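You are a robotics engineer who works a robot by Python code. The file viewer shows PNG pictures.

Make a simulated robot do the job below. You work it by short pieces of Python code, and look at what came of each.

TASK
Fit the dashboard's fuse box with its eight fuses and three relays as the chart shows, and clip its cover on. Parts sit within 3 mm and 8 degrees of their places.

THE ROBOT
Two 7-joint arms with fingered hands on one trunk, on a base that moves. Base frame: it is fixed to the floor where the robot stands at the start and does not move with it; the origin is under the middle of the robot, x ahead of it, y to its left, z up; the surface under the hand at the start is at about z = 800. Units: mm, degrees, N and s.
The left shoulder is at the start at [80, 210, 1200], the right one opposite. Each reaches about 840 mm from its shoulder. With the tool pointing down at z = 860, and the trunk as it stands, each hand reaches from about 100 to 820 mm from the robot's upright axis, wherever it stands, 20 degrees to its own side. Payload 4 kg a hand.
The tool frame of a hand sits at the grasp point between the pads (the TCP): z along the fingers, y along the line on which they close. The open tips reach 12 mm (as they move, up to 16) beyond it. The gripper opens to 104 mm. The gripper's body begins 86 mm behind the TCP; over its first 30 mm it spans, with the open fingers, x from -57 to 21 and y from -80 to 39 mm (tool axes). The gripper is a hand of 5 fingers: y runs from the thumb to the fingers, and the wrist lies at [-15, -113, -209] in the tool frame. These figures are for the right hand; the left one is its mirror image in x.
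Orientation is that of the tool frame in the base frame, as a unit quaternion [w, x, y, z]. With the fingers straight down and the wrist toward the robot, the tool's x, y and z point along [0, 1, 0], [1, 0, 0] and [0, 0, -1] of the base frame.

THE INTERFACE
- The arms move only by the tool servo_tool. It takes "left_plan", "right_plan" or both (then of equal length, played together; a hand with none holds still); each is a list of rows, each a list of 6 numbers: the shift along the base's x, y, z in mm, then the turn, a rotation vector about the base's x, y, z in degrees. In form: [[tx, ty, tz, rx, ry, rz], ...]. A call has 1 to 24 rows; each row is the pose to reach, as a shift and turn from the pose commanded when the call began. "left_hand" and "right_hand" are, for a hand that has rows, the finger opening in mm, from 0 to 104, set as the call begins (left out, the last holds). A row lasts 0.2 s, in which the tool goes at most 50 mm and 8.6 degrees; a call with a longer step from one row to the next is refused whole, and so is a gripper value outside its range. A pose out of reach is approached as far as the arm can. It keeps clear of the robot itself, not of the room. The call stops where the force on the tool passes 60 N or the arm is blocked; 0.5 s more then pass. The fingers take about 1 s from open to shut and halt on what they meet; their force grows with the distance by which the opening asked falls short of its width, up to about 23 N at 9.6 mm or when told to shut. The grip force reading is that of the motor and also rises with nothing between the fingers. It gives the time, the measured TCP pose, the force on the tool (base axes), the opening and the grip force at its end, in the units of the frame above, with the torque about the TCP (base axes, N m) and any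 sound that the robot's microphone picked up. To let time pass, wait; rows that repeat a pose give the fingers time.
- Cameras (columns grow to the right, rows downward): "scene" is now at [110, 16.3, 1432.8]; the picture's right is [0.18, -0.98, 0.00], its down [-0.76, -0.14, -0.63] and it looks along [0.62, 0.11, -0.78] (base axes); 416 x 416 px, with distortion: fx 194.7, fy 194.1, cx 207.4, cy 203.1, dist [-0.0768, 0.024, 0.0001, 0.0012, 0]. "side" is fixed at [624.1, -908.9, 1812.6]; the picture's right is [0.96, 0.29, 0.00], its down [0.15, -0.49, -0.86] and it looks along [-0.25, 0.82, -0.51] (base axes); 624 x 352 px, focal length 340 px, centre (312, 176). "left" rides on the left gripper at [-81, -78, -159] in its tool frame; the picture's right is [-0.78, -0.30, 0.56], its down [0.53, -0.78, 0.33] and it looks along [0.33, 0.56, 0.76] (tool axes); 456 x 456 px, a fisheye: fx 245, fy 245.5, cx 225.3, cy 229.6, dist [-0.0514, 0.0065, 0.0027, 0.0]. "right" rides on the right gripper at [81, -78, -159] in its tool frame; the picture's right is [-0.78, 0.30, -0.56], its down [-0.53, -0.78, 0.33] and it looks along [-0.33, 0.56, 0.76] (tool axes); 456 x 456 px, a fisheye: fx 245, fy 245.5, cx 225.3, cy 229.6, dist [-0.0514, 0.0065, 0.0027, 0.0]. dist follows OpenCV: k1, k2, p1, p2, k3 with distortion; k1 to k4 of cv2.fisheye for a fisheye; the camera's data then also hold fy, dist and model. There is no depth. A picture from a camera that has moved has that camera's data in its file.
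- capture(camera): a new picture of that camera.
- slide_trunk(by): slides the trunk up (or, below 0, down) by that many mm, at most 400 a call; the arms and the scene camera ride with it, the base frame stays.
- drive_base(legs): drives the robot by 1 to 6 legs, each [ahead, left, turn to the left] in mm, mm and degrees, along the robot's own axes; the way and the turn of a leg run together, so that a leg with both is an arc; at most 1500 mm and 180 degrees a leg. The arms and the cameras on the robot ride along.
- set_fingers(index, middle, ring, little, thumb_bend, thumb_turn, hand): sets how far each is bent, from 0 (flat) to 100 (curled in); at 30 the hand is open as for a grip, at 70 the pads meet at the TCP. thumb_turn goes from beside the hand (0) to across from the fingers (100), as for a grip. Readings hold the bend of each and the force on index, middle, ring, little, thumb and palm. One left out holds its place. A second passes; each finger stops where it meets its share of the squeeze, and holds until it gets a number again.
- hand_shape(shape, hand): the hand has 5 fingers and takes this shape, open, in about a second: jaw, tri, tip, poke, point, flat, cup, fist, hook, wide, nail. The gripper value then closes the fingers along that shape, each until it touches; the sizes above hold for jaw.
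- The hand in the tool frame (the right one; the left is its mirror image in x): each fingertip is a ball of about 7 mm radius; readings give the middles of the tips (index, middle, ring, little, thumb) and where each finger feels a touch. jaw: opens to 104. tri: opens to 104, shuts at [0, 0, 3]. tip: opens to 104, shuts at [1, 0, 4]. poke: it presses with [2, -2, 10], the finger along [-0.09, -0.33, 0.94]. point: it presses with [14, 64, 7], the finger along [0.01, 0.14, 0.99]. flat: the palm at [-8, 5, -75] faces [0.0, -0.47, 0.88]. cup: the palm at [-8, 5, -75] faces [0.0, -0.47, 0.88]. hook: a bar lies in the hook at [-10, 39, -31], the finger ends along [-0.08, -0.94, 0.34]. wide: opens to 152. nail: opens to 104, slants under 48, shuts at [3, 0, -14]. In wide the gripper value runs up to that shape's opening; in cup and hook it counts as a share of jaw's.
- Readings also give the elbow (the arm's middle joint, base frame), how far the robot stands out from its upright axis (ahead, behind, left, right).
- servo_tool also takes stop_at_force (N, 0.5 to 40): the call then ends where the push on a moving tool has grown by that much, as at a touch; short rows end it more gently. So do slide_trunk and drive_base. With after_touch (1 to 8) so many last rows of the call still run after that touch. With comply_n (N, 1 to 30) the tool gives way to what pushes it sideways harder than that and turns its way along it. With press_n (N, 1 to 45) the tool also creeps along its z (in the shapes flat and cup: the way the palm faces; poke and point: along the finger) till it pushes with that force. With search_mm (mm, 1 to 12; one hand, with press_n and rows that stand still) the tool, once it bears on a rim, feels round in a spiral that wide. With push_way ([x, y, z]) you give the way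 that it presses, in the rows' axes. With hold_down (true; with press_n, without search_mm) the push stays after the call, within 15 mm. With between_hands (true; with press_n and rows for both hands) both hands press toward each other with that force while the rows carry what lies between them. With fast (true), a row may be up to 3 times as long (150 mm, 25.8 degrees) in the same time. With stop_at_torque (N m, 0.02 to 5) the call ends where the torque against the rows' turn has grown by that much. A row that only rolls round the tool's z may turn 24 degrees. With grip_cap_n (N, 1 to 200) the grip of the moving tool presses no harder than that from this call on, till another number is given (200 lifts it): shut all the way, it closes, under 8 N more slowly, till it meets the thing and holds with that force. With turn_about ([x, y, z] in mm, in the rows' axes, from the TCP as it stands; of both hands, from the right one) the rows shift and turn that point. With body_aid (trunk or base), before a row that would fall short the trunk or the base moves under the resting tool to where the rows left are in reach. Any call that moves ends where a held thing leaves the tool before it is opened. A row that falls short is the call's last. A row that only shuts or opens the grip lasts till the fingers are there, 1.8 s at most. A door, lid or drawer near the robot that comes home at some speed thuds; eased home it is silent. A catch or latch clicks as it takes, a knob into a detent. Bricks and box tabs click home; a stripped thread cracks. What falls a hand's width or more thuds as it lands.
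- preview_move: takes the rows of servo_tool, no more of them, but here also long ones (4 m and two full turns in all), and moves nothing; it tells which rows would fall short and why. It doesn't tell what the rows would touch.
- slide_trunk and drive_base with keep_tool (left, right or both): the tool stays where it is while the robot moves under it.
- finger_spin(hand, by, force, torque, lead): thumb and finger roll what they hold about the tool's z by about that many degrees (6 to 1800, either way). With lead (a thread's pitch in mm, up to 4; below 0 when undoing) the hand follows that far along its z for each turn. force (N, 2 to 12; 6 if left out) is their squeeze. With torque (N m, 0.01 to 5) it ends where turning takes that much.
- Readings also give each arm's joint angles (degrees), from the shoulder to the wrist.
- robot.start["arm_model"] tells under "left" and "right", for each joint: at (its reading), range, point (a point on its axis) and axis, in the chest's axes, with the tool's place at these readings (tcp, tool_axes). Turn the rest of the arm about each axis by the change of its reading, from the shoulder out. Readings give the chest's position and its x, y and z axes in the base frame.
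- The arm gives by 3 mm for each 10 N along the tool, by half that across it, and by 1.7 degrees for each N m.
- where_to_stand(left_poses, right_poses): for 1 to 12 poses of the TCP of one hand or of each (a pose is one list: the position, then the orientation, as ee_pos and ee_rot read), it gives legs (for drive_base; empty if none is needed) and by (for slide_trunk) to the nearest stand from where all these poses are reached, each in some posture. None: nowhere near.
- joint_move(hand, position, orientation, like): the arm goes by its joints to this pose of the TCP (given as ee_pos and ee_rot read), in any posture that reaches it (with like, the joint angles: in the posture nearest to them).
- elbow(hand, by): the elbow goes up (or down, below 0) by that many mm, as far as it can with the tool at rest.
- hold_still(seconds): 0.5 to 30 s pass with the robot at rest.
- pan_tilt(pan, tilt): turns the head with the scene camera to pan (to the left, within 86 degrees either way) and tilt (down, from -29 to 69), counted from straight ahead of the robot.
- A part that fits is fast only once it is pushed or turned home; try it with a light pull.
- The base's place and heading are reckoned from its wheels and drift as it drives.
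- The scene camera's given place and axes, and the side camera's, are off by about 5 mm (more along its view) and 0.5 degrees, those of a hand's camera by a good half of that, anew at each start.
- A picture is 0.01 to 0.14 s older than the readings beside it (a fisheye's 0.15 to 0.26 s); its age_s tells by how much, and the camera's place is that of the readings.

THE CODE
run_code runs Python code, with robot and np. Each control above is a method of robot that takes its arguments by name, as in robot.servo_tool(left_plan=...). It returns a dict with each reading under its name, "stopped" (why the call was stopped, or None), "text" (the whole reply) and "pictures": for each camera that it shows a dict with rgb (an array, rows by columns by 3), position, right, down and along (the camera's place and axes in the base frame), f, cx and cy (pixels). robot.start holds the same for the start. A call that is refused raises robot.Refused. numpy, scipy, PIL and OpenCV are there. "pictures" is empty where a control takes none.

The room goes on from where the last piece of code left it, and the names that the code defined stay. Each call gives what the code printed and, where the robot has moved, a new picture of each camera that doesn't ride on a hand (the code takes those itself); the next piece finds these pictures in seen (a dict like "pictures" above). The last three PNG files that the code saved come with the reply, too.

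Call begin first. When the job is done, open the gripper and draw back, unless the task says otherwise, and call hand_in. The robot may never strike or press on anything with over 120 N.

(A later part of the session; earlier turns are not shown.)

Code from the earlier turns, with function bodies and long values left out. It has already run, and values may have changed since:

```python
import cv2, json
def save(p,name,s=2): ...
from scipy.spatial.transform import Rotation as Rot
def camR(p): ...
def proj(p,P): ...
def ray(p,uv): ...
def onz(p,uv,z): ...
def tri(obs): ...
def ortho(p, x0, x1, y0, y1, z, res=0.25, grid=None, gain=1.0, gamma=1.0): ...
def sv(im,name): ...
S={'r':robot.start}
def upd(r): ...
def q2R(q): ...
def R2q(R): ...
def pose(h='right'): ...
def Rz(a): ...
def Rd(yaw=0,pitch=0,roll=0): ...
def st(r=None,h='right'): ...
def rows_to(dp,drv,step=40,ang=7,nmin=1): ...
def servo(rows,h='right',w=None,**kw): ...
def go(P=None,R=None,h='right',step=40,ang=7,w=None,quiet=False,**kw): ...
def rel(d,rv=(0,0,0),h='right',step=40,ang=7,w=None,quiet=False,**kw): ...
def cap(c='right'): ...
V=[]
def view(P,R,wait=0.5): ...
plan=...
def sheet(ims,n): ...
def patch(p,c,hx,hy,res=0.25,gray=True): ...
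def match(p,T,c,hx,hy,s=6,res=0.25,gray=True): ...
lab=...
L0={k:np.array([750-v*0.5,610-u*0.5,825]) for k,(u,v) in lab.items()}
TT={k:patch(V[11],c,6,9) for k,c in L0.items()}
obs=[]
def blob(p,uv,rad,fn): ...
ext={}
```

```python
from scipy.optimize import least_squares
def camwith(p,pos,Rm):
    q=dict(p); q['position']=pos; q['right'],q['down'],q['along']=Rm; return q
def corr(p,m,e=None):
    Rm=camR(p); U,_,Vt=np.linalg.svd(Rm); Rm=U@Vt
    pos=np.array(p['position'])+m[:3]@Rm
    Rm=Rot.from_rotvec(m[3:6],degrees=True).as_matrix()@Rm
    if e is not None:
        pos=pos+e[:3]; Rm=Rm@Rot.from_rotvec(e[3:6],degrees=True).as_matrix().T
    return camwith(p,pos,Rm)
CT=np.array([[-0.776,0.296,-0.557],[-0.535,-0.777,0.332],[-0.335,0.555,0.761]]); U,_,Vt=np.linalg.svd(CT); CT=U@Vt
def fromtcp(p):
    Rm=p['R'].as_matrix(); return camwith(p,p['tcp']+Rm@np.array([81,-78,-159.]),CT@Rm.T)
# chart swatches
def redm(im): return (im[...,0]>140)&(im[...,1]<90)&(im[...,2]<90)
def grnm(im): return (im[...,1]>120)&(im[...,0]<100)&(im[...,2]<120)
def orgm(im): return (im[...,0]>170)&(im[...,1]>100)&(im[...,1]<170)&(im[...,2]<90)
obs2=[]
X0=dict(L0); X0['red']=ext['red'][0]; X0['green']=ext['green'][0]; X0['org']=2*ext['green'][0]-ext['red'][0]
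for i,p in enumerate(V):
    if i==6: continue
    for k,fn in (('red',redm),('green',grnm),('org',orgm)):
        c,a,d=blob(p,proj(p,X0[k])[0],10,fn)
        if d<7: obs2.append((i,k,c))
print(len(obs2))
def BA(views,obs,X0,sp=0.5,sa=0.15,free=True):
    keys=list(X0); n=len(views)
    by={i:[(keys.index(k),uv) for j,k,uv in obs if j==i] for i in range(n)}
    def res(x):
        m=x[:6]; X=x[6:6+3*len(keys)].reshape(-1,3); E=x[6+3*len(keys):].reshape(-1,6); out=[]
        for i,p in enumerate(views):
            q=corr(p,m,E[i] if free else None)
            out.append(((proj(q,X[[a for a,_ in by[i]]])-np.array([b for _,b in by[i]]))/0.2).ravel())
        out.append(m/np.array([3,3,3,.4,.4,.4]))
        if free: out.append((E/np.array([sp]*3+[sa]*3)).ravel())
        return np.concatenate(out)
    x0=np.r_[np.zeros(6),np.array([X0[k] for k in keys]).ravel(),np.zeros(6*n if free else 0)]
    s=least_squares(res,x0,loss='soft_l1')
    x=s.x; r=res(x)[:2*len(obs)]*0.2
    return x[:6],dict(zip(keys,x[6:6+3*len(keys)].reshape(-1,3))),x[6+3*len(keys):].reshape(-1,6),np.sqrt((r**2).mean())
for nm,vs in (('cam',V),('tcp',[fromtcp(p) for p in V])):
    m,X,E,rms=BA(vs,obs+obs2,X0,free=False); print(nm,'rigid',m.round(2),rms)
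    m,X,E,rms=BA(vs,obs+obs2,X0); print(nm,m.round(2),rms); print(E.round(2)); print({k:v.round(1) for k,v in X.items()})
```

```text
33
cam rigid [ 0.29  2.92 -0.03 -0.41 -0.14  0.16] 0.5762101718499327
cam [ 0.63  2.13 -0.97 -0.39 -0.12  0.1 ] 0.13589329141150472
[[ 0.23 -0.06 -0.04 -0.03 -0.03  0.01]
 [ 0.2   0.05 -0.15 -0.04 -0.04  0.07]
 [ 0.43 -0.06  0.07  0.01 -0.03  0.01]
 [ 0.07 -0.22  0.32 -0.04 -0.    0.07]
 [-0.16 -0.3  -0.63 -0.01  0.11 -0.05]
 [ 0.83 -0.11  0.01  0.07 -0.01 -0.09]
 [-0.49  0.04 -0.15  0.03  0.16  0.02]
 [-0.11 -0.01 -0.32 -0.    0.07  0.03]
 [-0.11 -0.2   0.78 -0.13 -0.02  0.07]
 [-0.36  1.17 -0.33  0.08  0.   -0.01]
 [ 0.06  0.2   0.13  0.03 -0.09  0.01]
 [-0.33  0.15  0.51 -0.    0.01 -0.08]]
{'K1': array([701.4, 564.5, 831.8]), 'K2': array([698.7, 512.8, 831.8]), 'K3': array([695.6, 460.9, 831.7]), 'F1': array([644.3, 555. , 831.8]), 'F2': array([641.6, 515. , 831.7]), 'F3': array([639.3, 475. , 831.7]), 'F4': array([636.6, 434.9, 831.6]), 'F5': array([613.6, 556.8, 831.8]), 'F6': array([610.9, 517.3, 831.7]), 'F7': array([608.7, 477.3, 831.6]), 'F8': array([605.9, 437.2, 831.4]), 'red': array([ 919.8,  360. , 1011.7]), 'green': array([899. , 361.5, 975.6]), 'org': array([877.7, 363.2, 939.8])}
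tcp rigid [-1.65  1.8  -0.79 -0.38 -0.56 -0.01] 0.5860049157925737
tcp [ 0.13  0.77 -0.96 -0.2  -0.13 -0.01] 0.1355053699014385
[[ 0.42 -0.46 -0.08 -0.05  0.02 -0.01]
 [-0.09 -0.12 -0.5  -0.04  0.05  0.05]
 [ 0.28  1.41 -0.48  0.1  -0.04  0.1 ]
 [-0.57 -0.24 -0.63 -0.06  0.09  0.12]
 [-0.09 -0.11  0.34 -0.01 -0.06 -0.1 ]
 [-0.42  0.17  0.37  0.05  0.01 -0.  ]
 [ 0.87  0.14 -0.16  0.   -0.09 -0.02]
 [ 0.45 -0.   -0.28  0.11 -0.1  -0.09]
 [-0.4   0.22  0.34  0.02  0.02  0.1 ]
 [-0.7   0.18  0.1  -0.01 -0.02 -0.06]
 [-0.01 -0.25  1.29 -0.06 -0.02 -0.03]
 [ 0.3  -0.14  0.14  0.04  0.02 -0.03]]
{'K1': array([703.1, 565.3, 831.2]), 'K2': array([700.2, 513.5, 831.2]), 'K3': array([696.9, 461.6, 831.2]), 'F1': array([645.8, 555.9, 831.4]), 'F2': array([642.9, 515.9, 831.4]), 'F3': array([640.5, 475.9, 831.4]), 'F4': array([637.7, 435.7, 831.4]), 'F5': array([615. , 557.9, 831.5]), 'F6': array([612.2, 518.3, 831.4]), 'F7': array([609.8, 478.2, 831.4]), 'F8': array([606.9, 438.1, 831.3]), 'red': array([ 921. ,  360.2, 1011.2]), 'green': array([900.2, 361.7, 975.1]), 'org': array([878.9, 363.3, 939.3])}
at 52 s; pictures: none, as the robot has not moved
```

```python
def avgcam(p):
    q=fromtcp(p); Ra=camR(p)+camR(q); U,_,Vt=np.linalg.svd(Ra)
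    return camwith(p,(np.array(p['position'])+q['position'])/2,U@Vt)
VA=[avgcam(p) for p in V]
M,X,E,rms=BA(VA,obs+obs2,X0,sp=0.4,sa=0.1); print(M.round(2),rms,E.std(0).round(2))
LAB={k:X[k] for k in L0}
def cam(p): return corr(avgcam(p),M)
VC=[corr(p,M,e) for p,e in zip(VA,E)]
d=(LAB['F1']-LAB['F4'])+(LAB['F5']-LAB['F8']); BY=np.degrees(np.arctan2(-d[0],d[1])); print('yaw',BY,{k:v.round(1) for k,v in LAB.items()})
BZ=np.mean([v[2] for v in LAB.values()])
def plane(p,O,eu,ev,u0,u1,v0,v1,res=0.2):
    # rows: u from u1 down to u0 ; columns: v from v1 to v0
    us=np.arange(u1,u0,-res); vs=np.arange(v1,v0,-res); U,W=np.meshgrid(us,vs,indexing='ij')
    P=np.array(O)+U.reshape(-1,1)*np.array(eu)+W.reshape(-1,1)*np.array(ev)
    uv=proj(p,P).reshape(U.shape+(2,)).astype(np.float32)
    return cv2.remap(p['rgb'],uv[...,0],uv[...,1],cv2.INTER_CUBIC)
def grid(im,u0,u1,v0,v1,res,g,col=(255,255,0)):
    im=np.ascontiguousarray(im.astype(np.uint8))
    for gu in np.arange(np.ceil(u0/g)*g,u1,g):
        r_=int(round((u1-gu)/res)); cv2.putText(im,str(int(gu)),(2,r_+4),0,0.4,col,1)
        for gv in np.arange(np.ceil(v0/g)*g,v1,g): cv2.drawMarker(im,(int(round((v1-gv)/res)),r_),col,cv2.MARKER_CROSS,5,1)
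    for gv in np.arange(np.ceil(v0/g)*g,v1,g): cv2.putText(im,str(int(gv)),(int(round((v1-gv)/res))-8,12),0,0.4,col,1)
    return im
BO=np.array([664.,493.,BZ]); bu=Rz(BY).apply([1,0,0]); bv=Rz(BY).apply([0,1,0])
ims=[plane(VC[i],BO,bu,bv,-80,80,-110,110,0.15) for i in (1,3,7,8,9,11)]
med=np.median(np.array(ims),0); sv(grid(np.clip(med*1.5,0,255),-80,80,-110,110,0.15,10),'a.png')
```

```text
[ 0.37  1.52 -0.81 -0.28 -0.14  0.04] 0.13615026449579087 [0.24 0.27 0.3  0.04 0.03 0.05]
yaw -3.7991498150258503 {'K1': array([702.2, 564.7, 831.5]), 'K2': array([699.4, 513. , 831.6]), 'K3': array([696.2, 461.1, 831.5]), 'F1': array([645. , 555.3, 831.6]), 'F2': array([642.2, 515.3, 831.6]), 'F3': array([639.9, 475.3, 831.6]), 'F4': array([637.1, 435.2, 831.6]), 'F5': array([614.3, 557.2, 831.6]), 'F6': array([611.5, 517.7, 831.6]), 'F7': array([609.2, 477.7, 831.5]), 'F8': array([606.4, 437.6, 831.4])}
at 52 s; pictures: a.png
```

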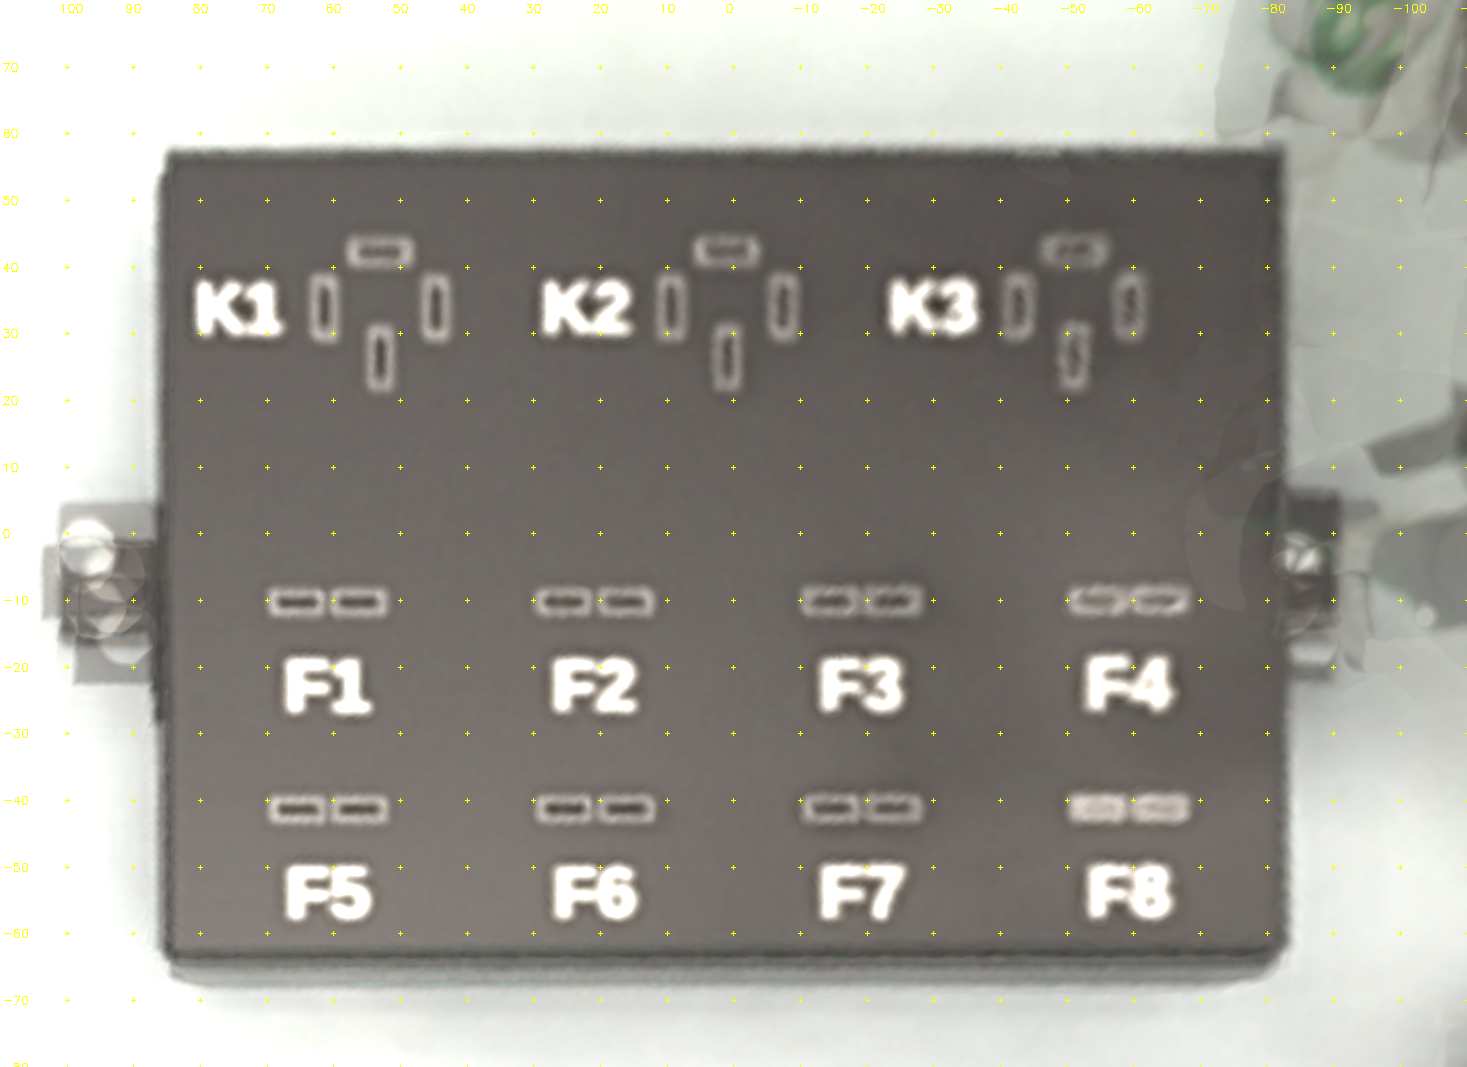

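```python
def B(u,v,z=0): return BO+u*bu+v*bv+np.array([0,0,z])
SL={'F%d'%(i+1):(-10.25 if i<4 else -41.2, 60.85-40*(i%4)) for i in range(8)}
SL.update({'K1':(34.1,53.0),'K2':(34.1,1.0),'K3':(34.1,-51.0)})
n0=len(V)
for P,R in [([560,300,900],Rd(-4)),([500,290,890],Rd(-4)),([580,230,900],Rd(-35)),([540,200,900],Rd(-4))]: view(P,R)
VR=[cam(p) for p in V[n0:]]
sv(sheet([p['rgb'] for p in VR],4),'a.png')
sv(sheet([ortho(p,480,580,120,400,820,res=0.3,grid=20) for p in VR],2),'b.png')
save(VR[1]['rgb'][170:370,60:330],'c.png',5)
```

```text
t 55.0 pos [560.6 300.6 901.1] ypr [-4.1 -0.2  0.1] F [0.4, -0.2, -0.4] w 22.1 ff 0.1 stop None 
t 56.5 pos [498.9 291.1 888.7] ypr [-4.1  0.1 -0.1] F [0.0, 0.2, 0.3] w 22.1 ff 0.0 stop None 
t 58.6 pos [580.7 228.6 900.9] ypr [-34.6   0.    0.2] F [0.1, 0.3, -0.5] w 22.1 ff 0.0 stop None 
t 60.8 pos [538.9 199.2 900. ] ypr [-4.1 -0.2  0.2] F [0.1, -0.6, 0.3] w 22.1 ff 0.0 stop None
at 61 s; pictures: scene, side, a.png, b.png, c.png
```

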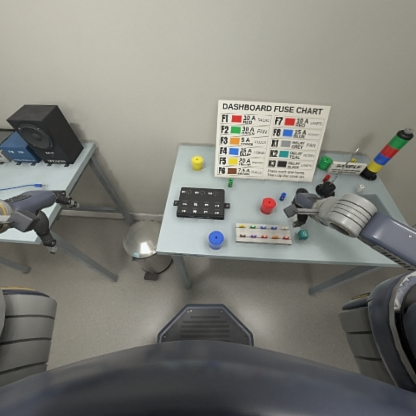

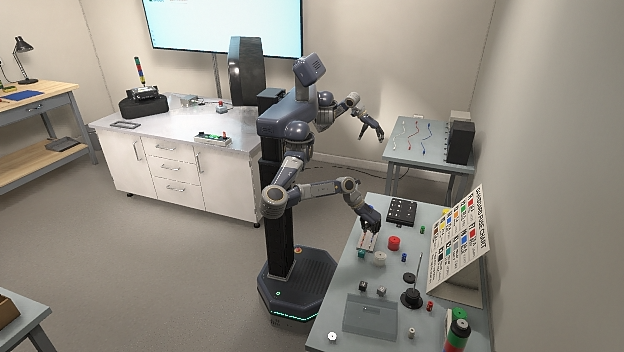

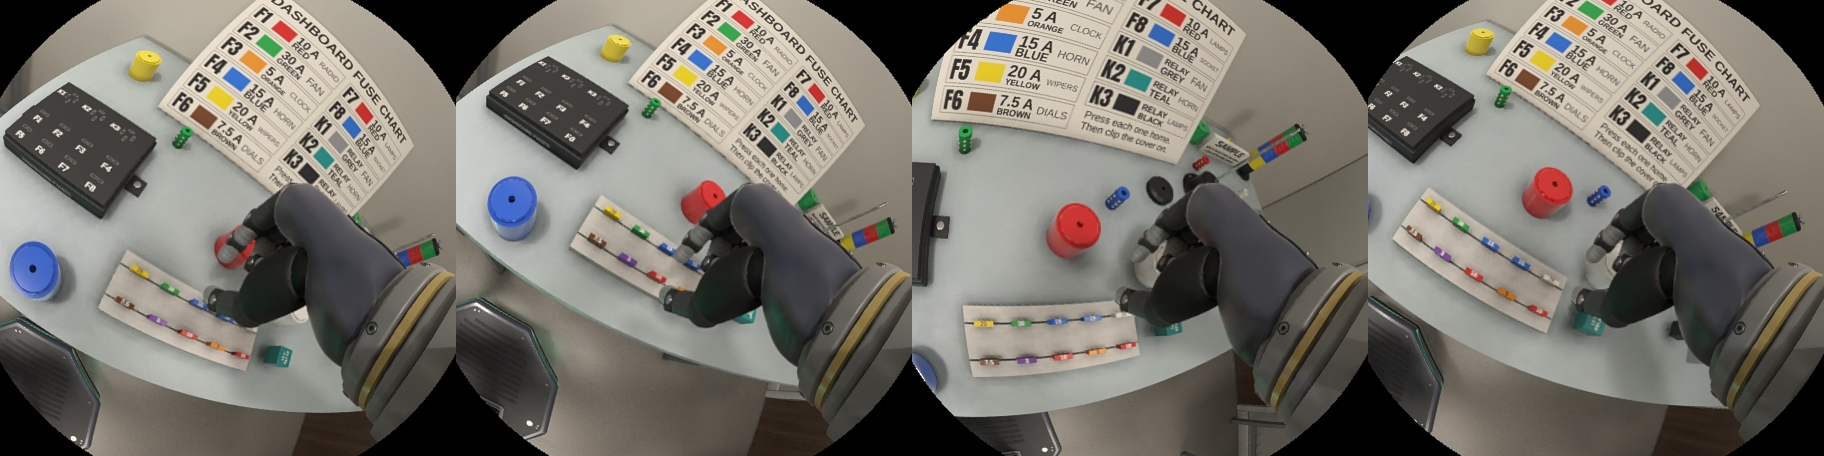

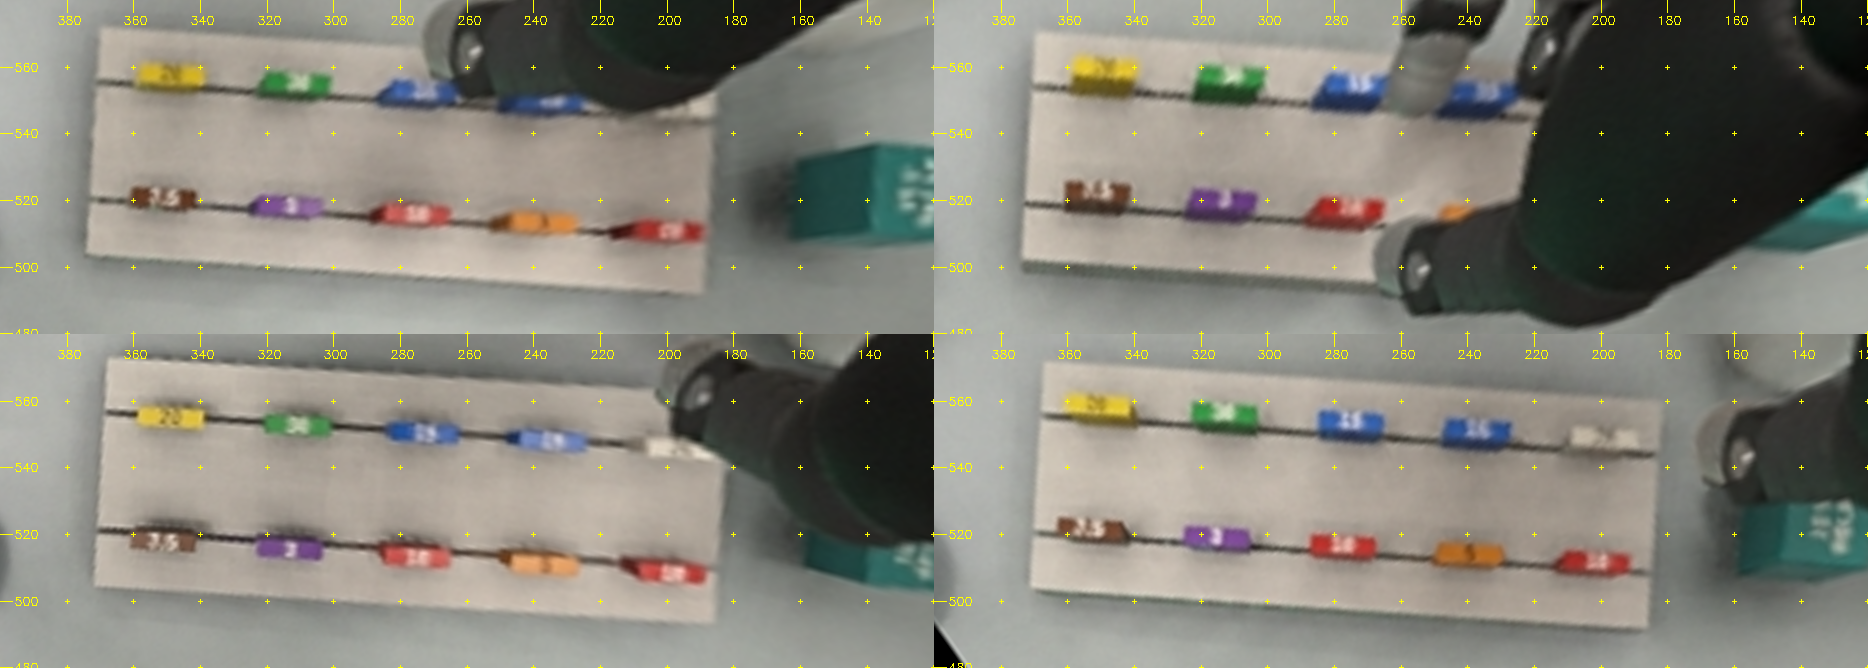

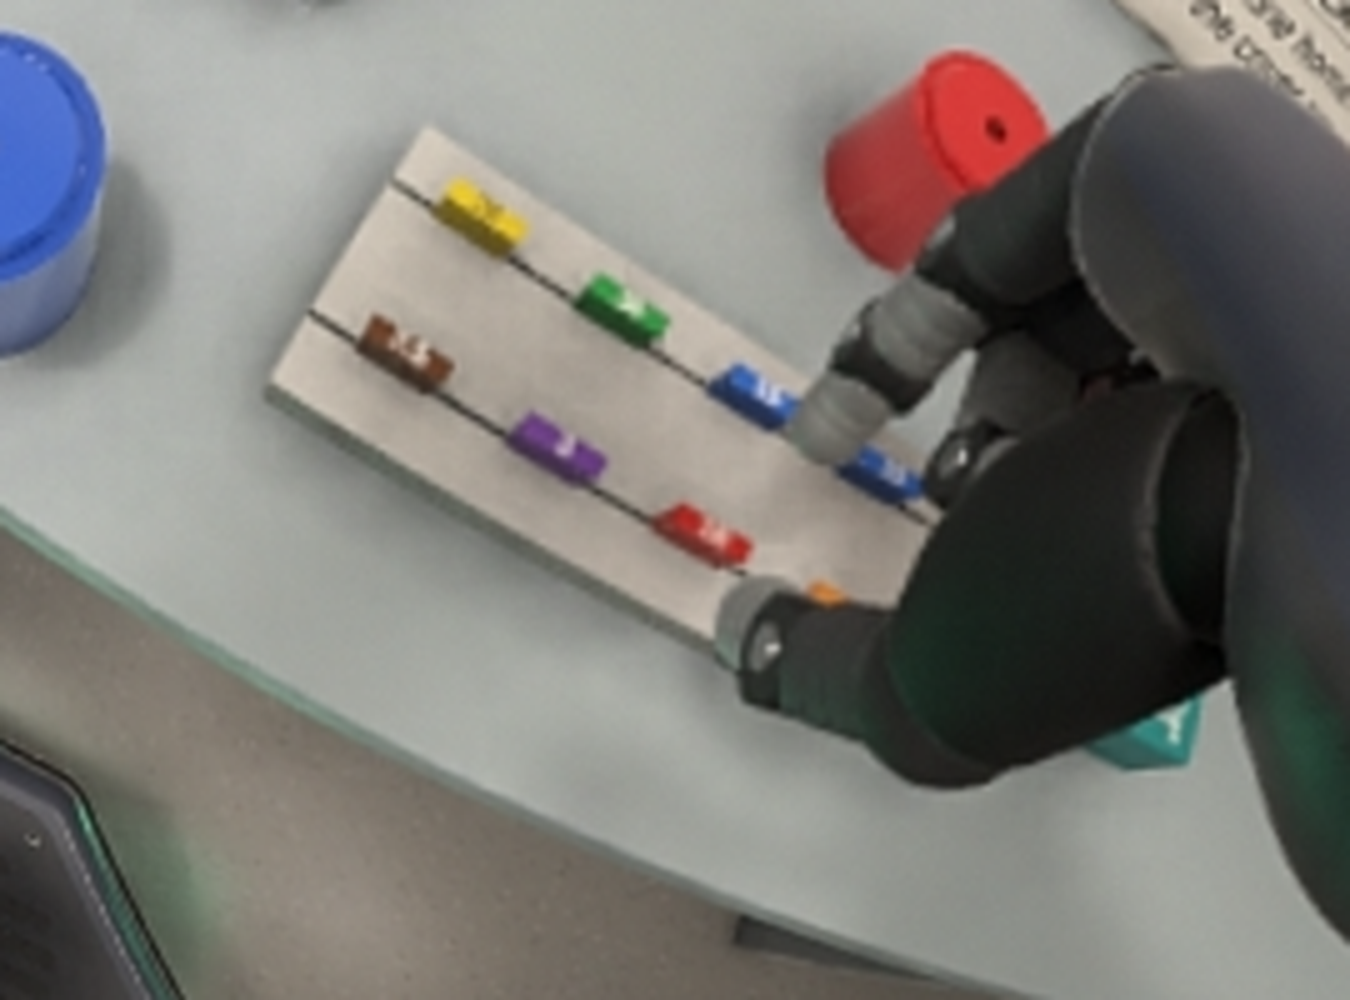

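```python
def o2uv(p,uv,x1=580,y1=400,z=820,res=0.3): return proj(p,[x1-uv[1]*res,y1-uv[0]*res,z])[0]
def triO(d,views=VR,**kw): return tri([(views[i],o2uv(views[i],uv,**kw)) for i,uv in d.items()])
print(triO({0:(101,28),1:(102,31),2:(108,23),3:(110,29)}))
print(triO({0:(87,254),1:(88,259),2:(95,252),3:(96,255)}))
print(triO({0:(705,294),2:(714,289),3:(713,296)}))
print('20',triO({0:(170,73),1:(170,68),2:(170,83),3:(163,71)}))
print('30',triO({0:(297,81),1:(296,76),2:(298,92),3:(289,79)}))
print('7.5',triO({0:(163,196),1:(164,191),2:(163,209),3:(155,194)}))
print('3',triO({0:(291,205),1:(291,199),2:(290,216),3:(283,203)}))
print('10',triO({0:(417,213),1:(418,207),2:(418,224),3:(409,211)}))
print('10b',triO({0:(671,231),2:(673,240),3:(664,228)}))
for z in (812,824): sv(sheet([ortho(p,490,580,170,380,z,res=0.25,grid=10) for p in VR],2),'a%d.png'%z)
```

```text
(array([573.60353675, 368.90733758, 814.76992973]), [array([0.39, 0.08]), array([0.09, 0.42]), array([-0.64, -0.22]), array([-0.07, -0.03])])
(array([503.90300583, 373.06585873, 815.24452687]), [array([0.44, 0.49]), array([0.41, 0.22]), array([-1.01, -0.54]), array([-0.26,  0.23])])
(array([491.89181956, 183.42415848, 814.59811332]), [array([0.36, 0.1 ]), array([-0.73,  0.17]), array([0.41, 0.05])])
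20 (array([555.83265591, 349.44493382, 826.50007201]), [array([0.39, 0.53]), array([0.29, 0.13]), array([-0.84, -0.61]), array([-0.28,  0.17])])
30 (array([553.30228781, 312.52373779, 826.98020594]), [array([0.38, 0.55]), array([0.57, 0.22]), array([-1.25, -0.6 ]), array([-0.22,  0.24])])
7.5 (array([519.52172247, 351.45811837, 827.88455516]), [array([0.58, 0.85]), array([ 0.27, -0.03]), array([-0.99, -0.79]), array([-0.39,  0.23])])
3 (array([517.20823374, 314.40760575, 827.38243473]), [array([0.43, 0.48]), array([0.3, 0.2]), array([-0.79, -0.54]), array([-0.33,  0.07])])
10 (array([514.88770731, 277.58345998, 827.47116142]), [array([0.6 , 0.48]), array([0.28, 0.14]), array([-1.1, -0.4]), array([-0.14,  0.15])])
10b (array([509.95772434, 203.25042121, 827.1446518 ]), [array([0.68, 0.18]), array([-0.82, -0.12]), array([-0.04,  0.24])])
at 61 s; pictures: a812.png, a824.png
```

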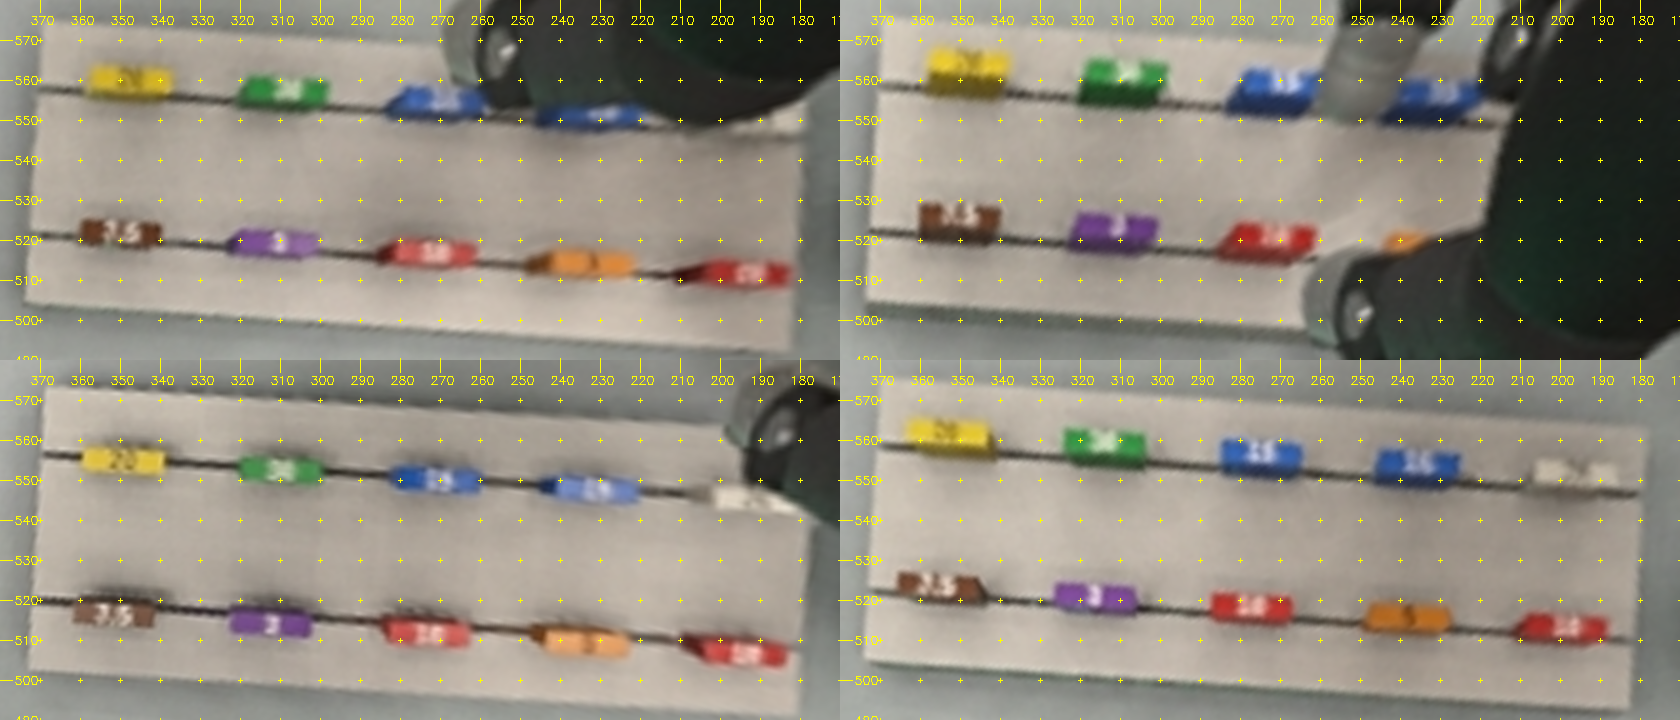

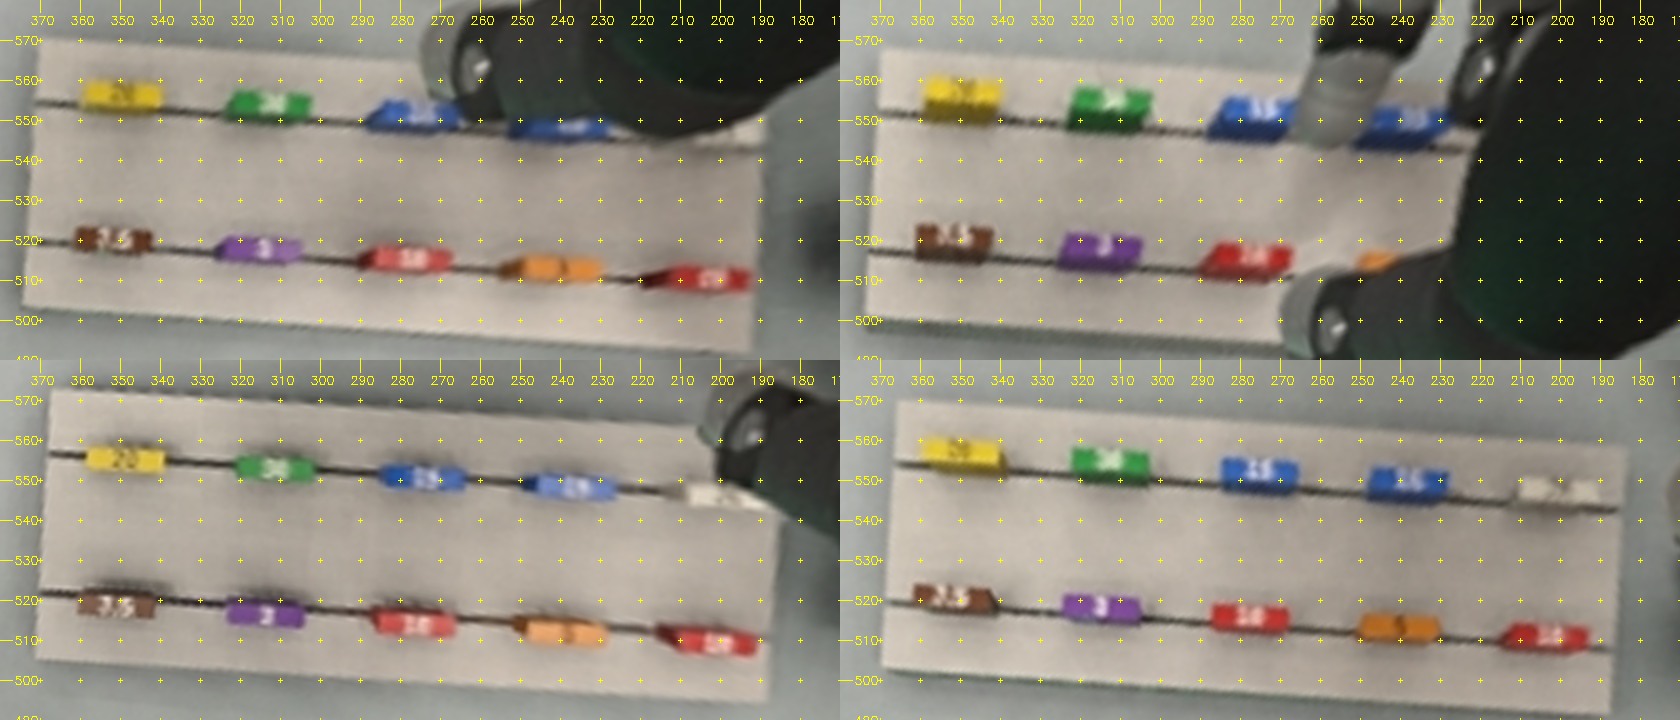

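```python
RY=-3.65
FU={'7.5':(519.6,351.5),'3':(517.2,314.5),'10a':(514.8,277.5),'5':(512.4,240.5),'10b':(510,203.4),'20':(555.7,349.3),'30':(553.3,312.4),'15a':(550.9,275.4),'15b':(548.5,238.5),'25':(546.1,201.5)}
def tipsW(r=None):
    r=r or S['r']; P,R=np.array(r['right_ee_pos']),q2R(r['right_ee_rot']); return P+R.apply(np.array(r['right_fingertips']))
def zoom(p,c=(215,283),hw=55,s=8,pts=None,gain=1.0):
    x0=int(c[0]-hw); y0=int(c[1]-hw)
    im=cv2.resize(p['rgb'][y0:y0+2*hw,x0:x0+2*hw],None,fx=s,fy=s,interpolation=cv2.INTER_CUBIC)
    if gain!=1: im=np.clip(im*gain,0,255).astype(np.uint8)
    if pts is not None:
        for uv in proj(p,pts):
            cv2.drawMarker(im,(int(round((uv[0]-x0+0.5)*s-0.5)),int(round((uv[1]-y0+0.5)*s-0.5))),(0,255,255),cv2.MARKER_CROSS,7,1)
    return im
def settle(t=0.5): return upd(robot.hold_still(seconds=t))
go([*FU['10a'],880],Rd(RY),w=16)
go([*FU['10a'],843],Rd(RY)); settle(); p=cam(cap()); st(); print(tipsW().round(1)[[0,4]],S['r']['right_fingertips'])
sv(zoom(p,pts=np.vstack([tipsW()[[0,4]],[[*FU['10a'],827.2]]])),'a.png')
```

```text
t 61.9 pos [513.6 277.9 879.5] ypr [-3.4 -0.1 -0.2] F [0.7, -0.1, -0.1] w 14.6 ff 0.1 stop None ["right joints allow a turn about the tool's z of: [40.0, -40.0]"]
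t 62.5 pos [514.4 278.3 842.5] ypr [-4.1  0.6  0.1] F [1.3, 0.5, 0.3] w 14.7 ff 0.1 stop None ["right joints allow a turn about the tool's z of: [50.0, -50.0]"]
t 63.0 pos [514.4 278.7 842.9] ypr [-4.   0.6 -0.1] F [0.3, 0.8, -0.1] w 14.7 ff 0.1 stop None 
[[529.1 277.5 839. ]
 [497.7 280.  839.9]] [[-0.2, 14.8, 3.8], [-7.0, -4.6, -48.2], [-25.1, -7.2, -55.0], [-35.6, -8.0, -62.5], [0.1, -16.7, 3.2]]
at 63 s; pictures: scene, side, a.png
```

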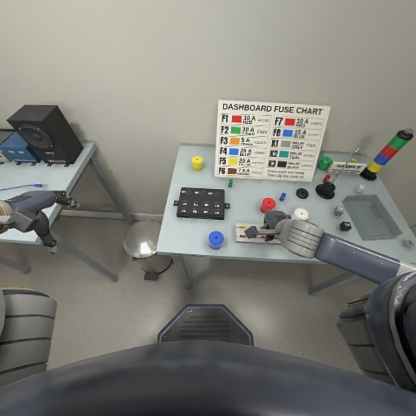

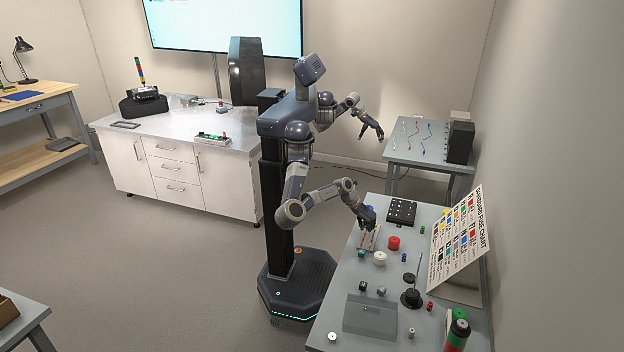

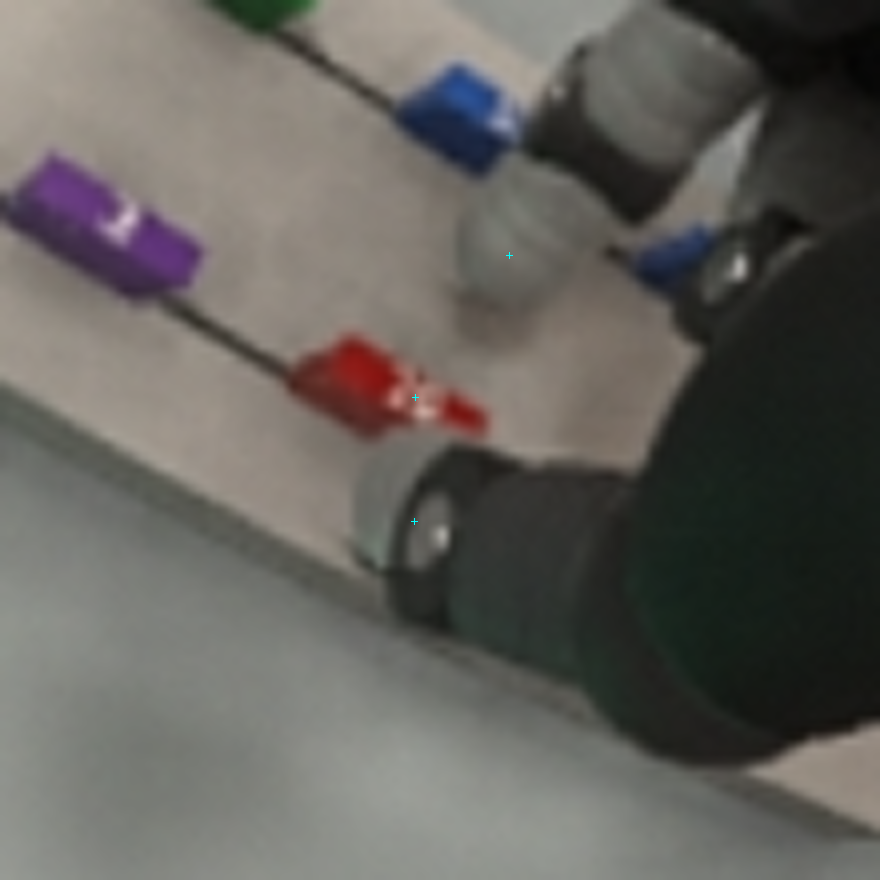

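```python
print(S['r']['right_joint angles'],S['r']['chest position'])
r=rel([0.8,-0.8,-14],step=7)
r=rel([0,0,-6],step=1,stop_at_force=2); print(r['right_finger forces'],r['right_fingertips'])
settle(); p=cam(cap()); st(); print(tipsW().round(1)[[0,4]],S['r']['right_mean force'])
sv(zoom(p,pts=np.vstack([tipsW()[[0,4]],[[*FU['10a'],827.2]]])),'a.png')
```

```text
[75.3, 63.7, -120.3, 126.2, 16.2, -70.2, 72.3] [132.9, 481.4, 1196.6]
t 64.1 pos [517.4 278.4 829. ] ypr [-3.8  0.5 -0. ] F [-0.1, -0.1, 0.6] w 14.7 ff 0.1 stop None ["right joints allow a turn about the tool's z of: [50.0, -50.0]"]
t 65.7 pos [517.4 278.  826.3] ypr [-3.9  0.4 -0.1] F [0.7, -0.2, 2.5] w 14.7 ff 0.1 stop stopped in row 6 (right hand): the force on the tool changed by as much as was asked; the commanded pose now lies on the row's line, as far along as the tool got ["right joints allow a turn about the tool's z of: [50.0, -50.0]", "stopped in row 6 (right hand): the force on the tool changed by as much as was asked; the commanded pose now lies on the row's line, as far along as the tool got"]
[1.8, 0.0, 0.1, 0.1, 0.0, 0.1] [[-0.2, 14.8, 3.8], [-7.0, -4.6, -48.2], [-25.1, -7.2, -55.0], [-35.6, -8.0, -62.5], [0.1, -16.7, 3.2]]
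t 66.2 pos [517.4 278.1 826.3] ypr [-3.9  0.4 -0.1] F [0.5, 0.2, 2.1] w 14.7 ff 0.1 stop None 
[[532.1 276.9 822.4]
 [500.7 279.3 823.2]] [-0.15, -0.47, 1.71]
at 66 s; pictures: scene, side, a.png
```

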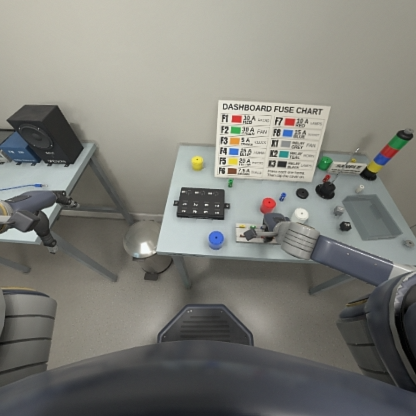

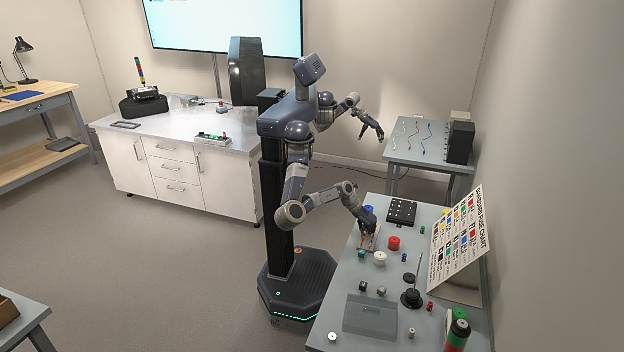

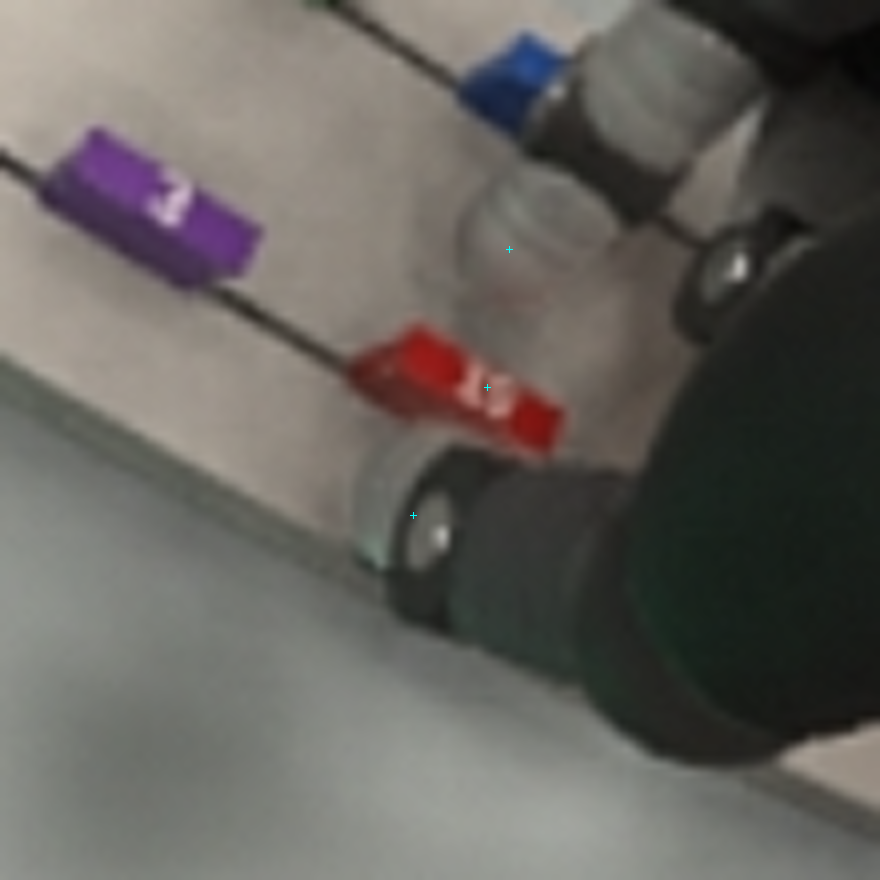

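```python
r=rel([-1.2,-0.4,1.2]); 
r=servo([[0]*6]*4,w=0,grip_cap_n=12); st(); print(r['right_finger forces'],r['right_fingertips'],r['right_mean force'])
settle(); p=cam(cap()); st(); print(tipsW().round(1)[[0,4]],S['r']['right_finger forces'])
a=zoom(p,pts=np.vstack([tipsW()[[0,4]],[[*FU['10a'],827.2]]]))
sv(a,'a.png')
```

```text
t 66.6 pos [517.  275.8 827.7] ypr [-3.9  0.5 -0. ] F [-0.3, 0.0, 0.4] w 14.6 ff 0.0 stop None ["right joints allow a turn about the tool's z of: [50.0, -50.0]"]
t 68.3 pos [516.8 275.9 827.4] ypr [-3.9  0.5 -0. ] F [-0.8, -1.3, 0.8] w 0.0 ff 12.5 stop None ["right joints allow a turn about the tool's z of: [50.0, -50.0]"]
[11.1, 0.0, 0.1, 0.0, 11.9, 0.0] [[1.9, 6.1, 3.6], [-7.4, -4.2, -54.7], [-25.0, -6.9, -62.9], [-35.7, -7.1, -68.0], [-0.4, -7.3, 3.6]] [-0.28, -0.06, -0.02]
t 68.8 pos [516.9 275.8 827.4] ypr [-3.9  0.5 -0. ] F [-1.2, -0.3, 0.4] w 0.0 ff 12.3 stop None 
[[523.1 277.3 823.7]
 [509.6 275.9 823.9]] [11.1, 0.0, 0.0, 0.0, 11.8, 0.0]
at 69 s; pictures: scene, side, a.png
```

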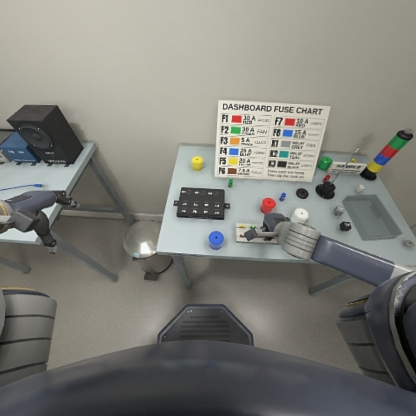

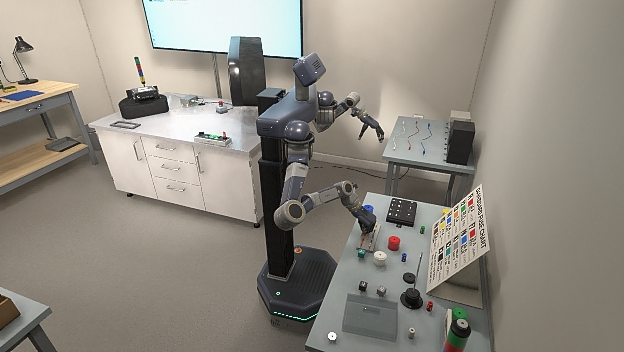

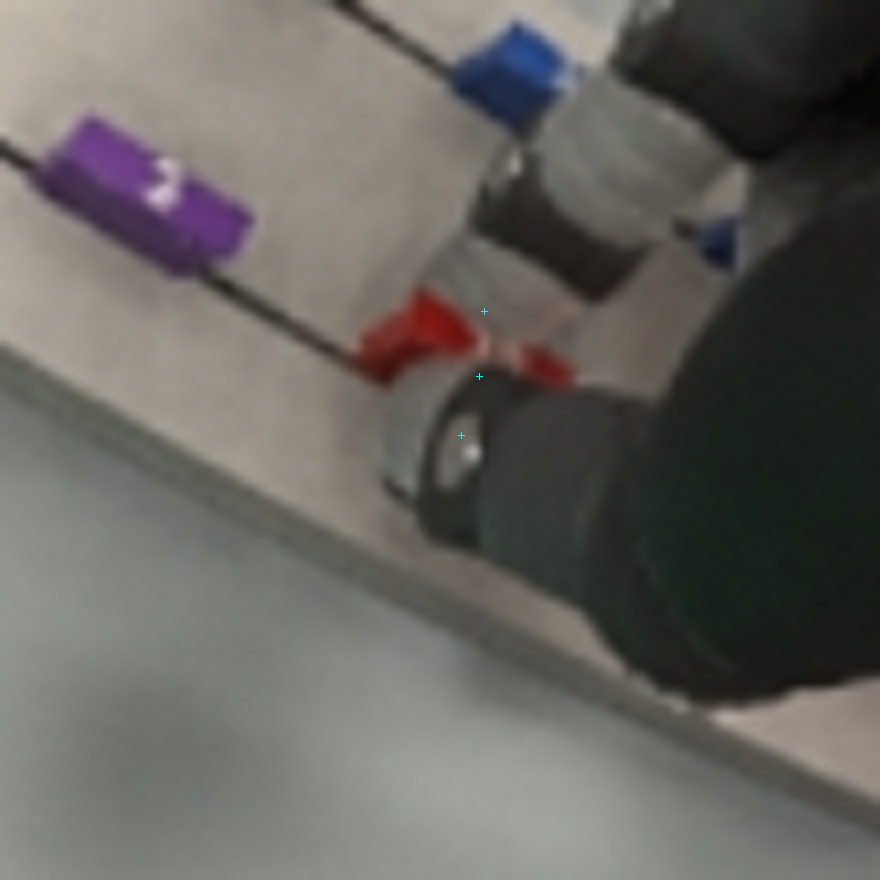

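```python
r=rel([-0.8,0,10],step=2.5); r=rel([0,0,20],step=10)
settle(); p=cam(cap()); st(); print(S['r']['right_fingertips'],S['r']['right_finger forces'])
sv(zoom(p,hw=35,s=12,c=(218,283)),'a.png')
```

```text
t 70.2 pos [514.7 276.6 837.4] ypr [-3.9  0.5 -0. ] F [-0.4, -1.2, -0.1] w 0.0 ff 11.9 stop None ["right joints allow a turn about the tool's z of: [50.0, -50.0]"]
t 71.0 pos [513.5 277.1 857.7] ypr [-3.9  0.5 -0. ] F [-0.3, 0.3, 0.4] w 0.0 ff 11.8 stop None ["right joints allow a turn about the tool's z of: [40.0, -40.0]"]
t 71.5 pos [513.6 277.2 857.6] ypr [-3.9  0.5 -0. ] F [0.4, 0.0, 0.4] w 0.0 ff 11.2 stop None 
[[1.9, 6.1, 3.6], [-7.5, -2.4, -58.4], [-24.9, -4.8, -65.3], [-37.3, -5.6, -70.4], [0.8, -8.3, 2.7]] [11.4, 0.1, 0.1, 0.1, 11.6, 0.0]
at 72 s; pictures: scene, side, a.png
```

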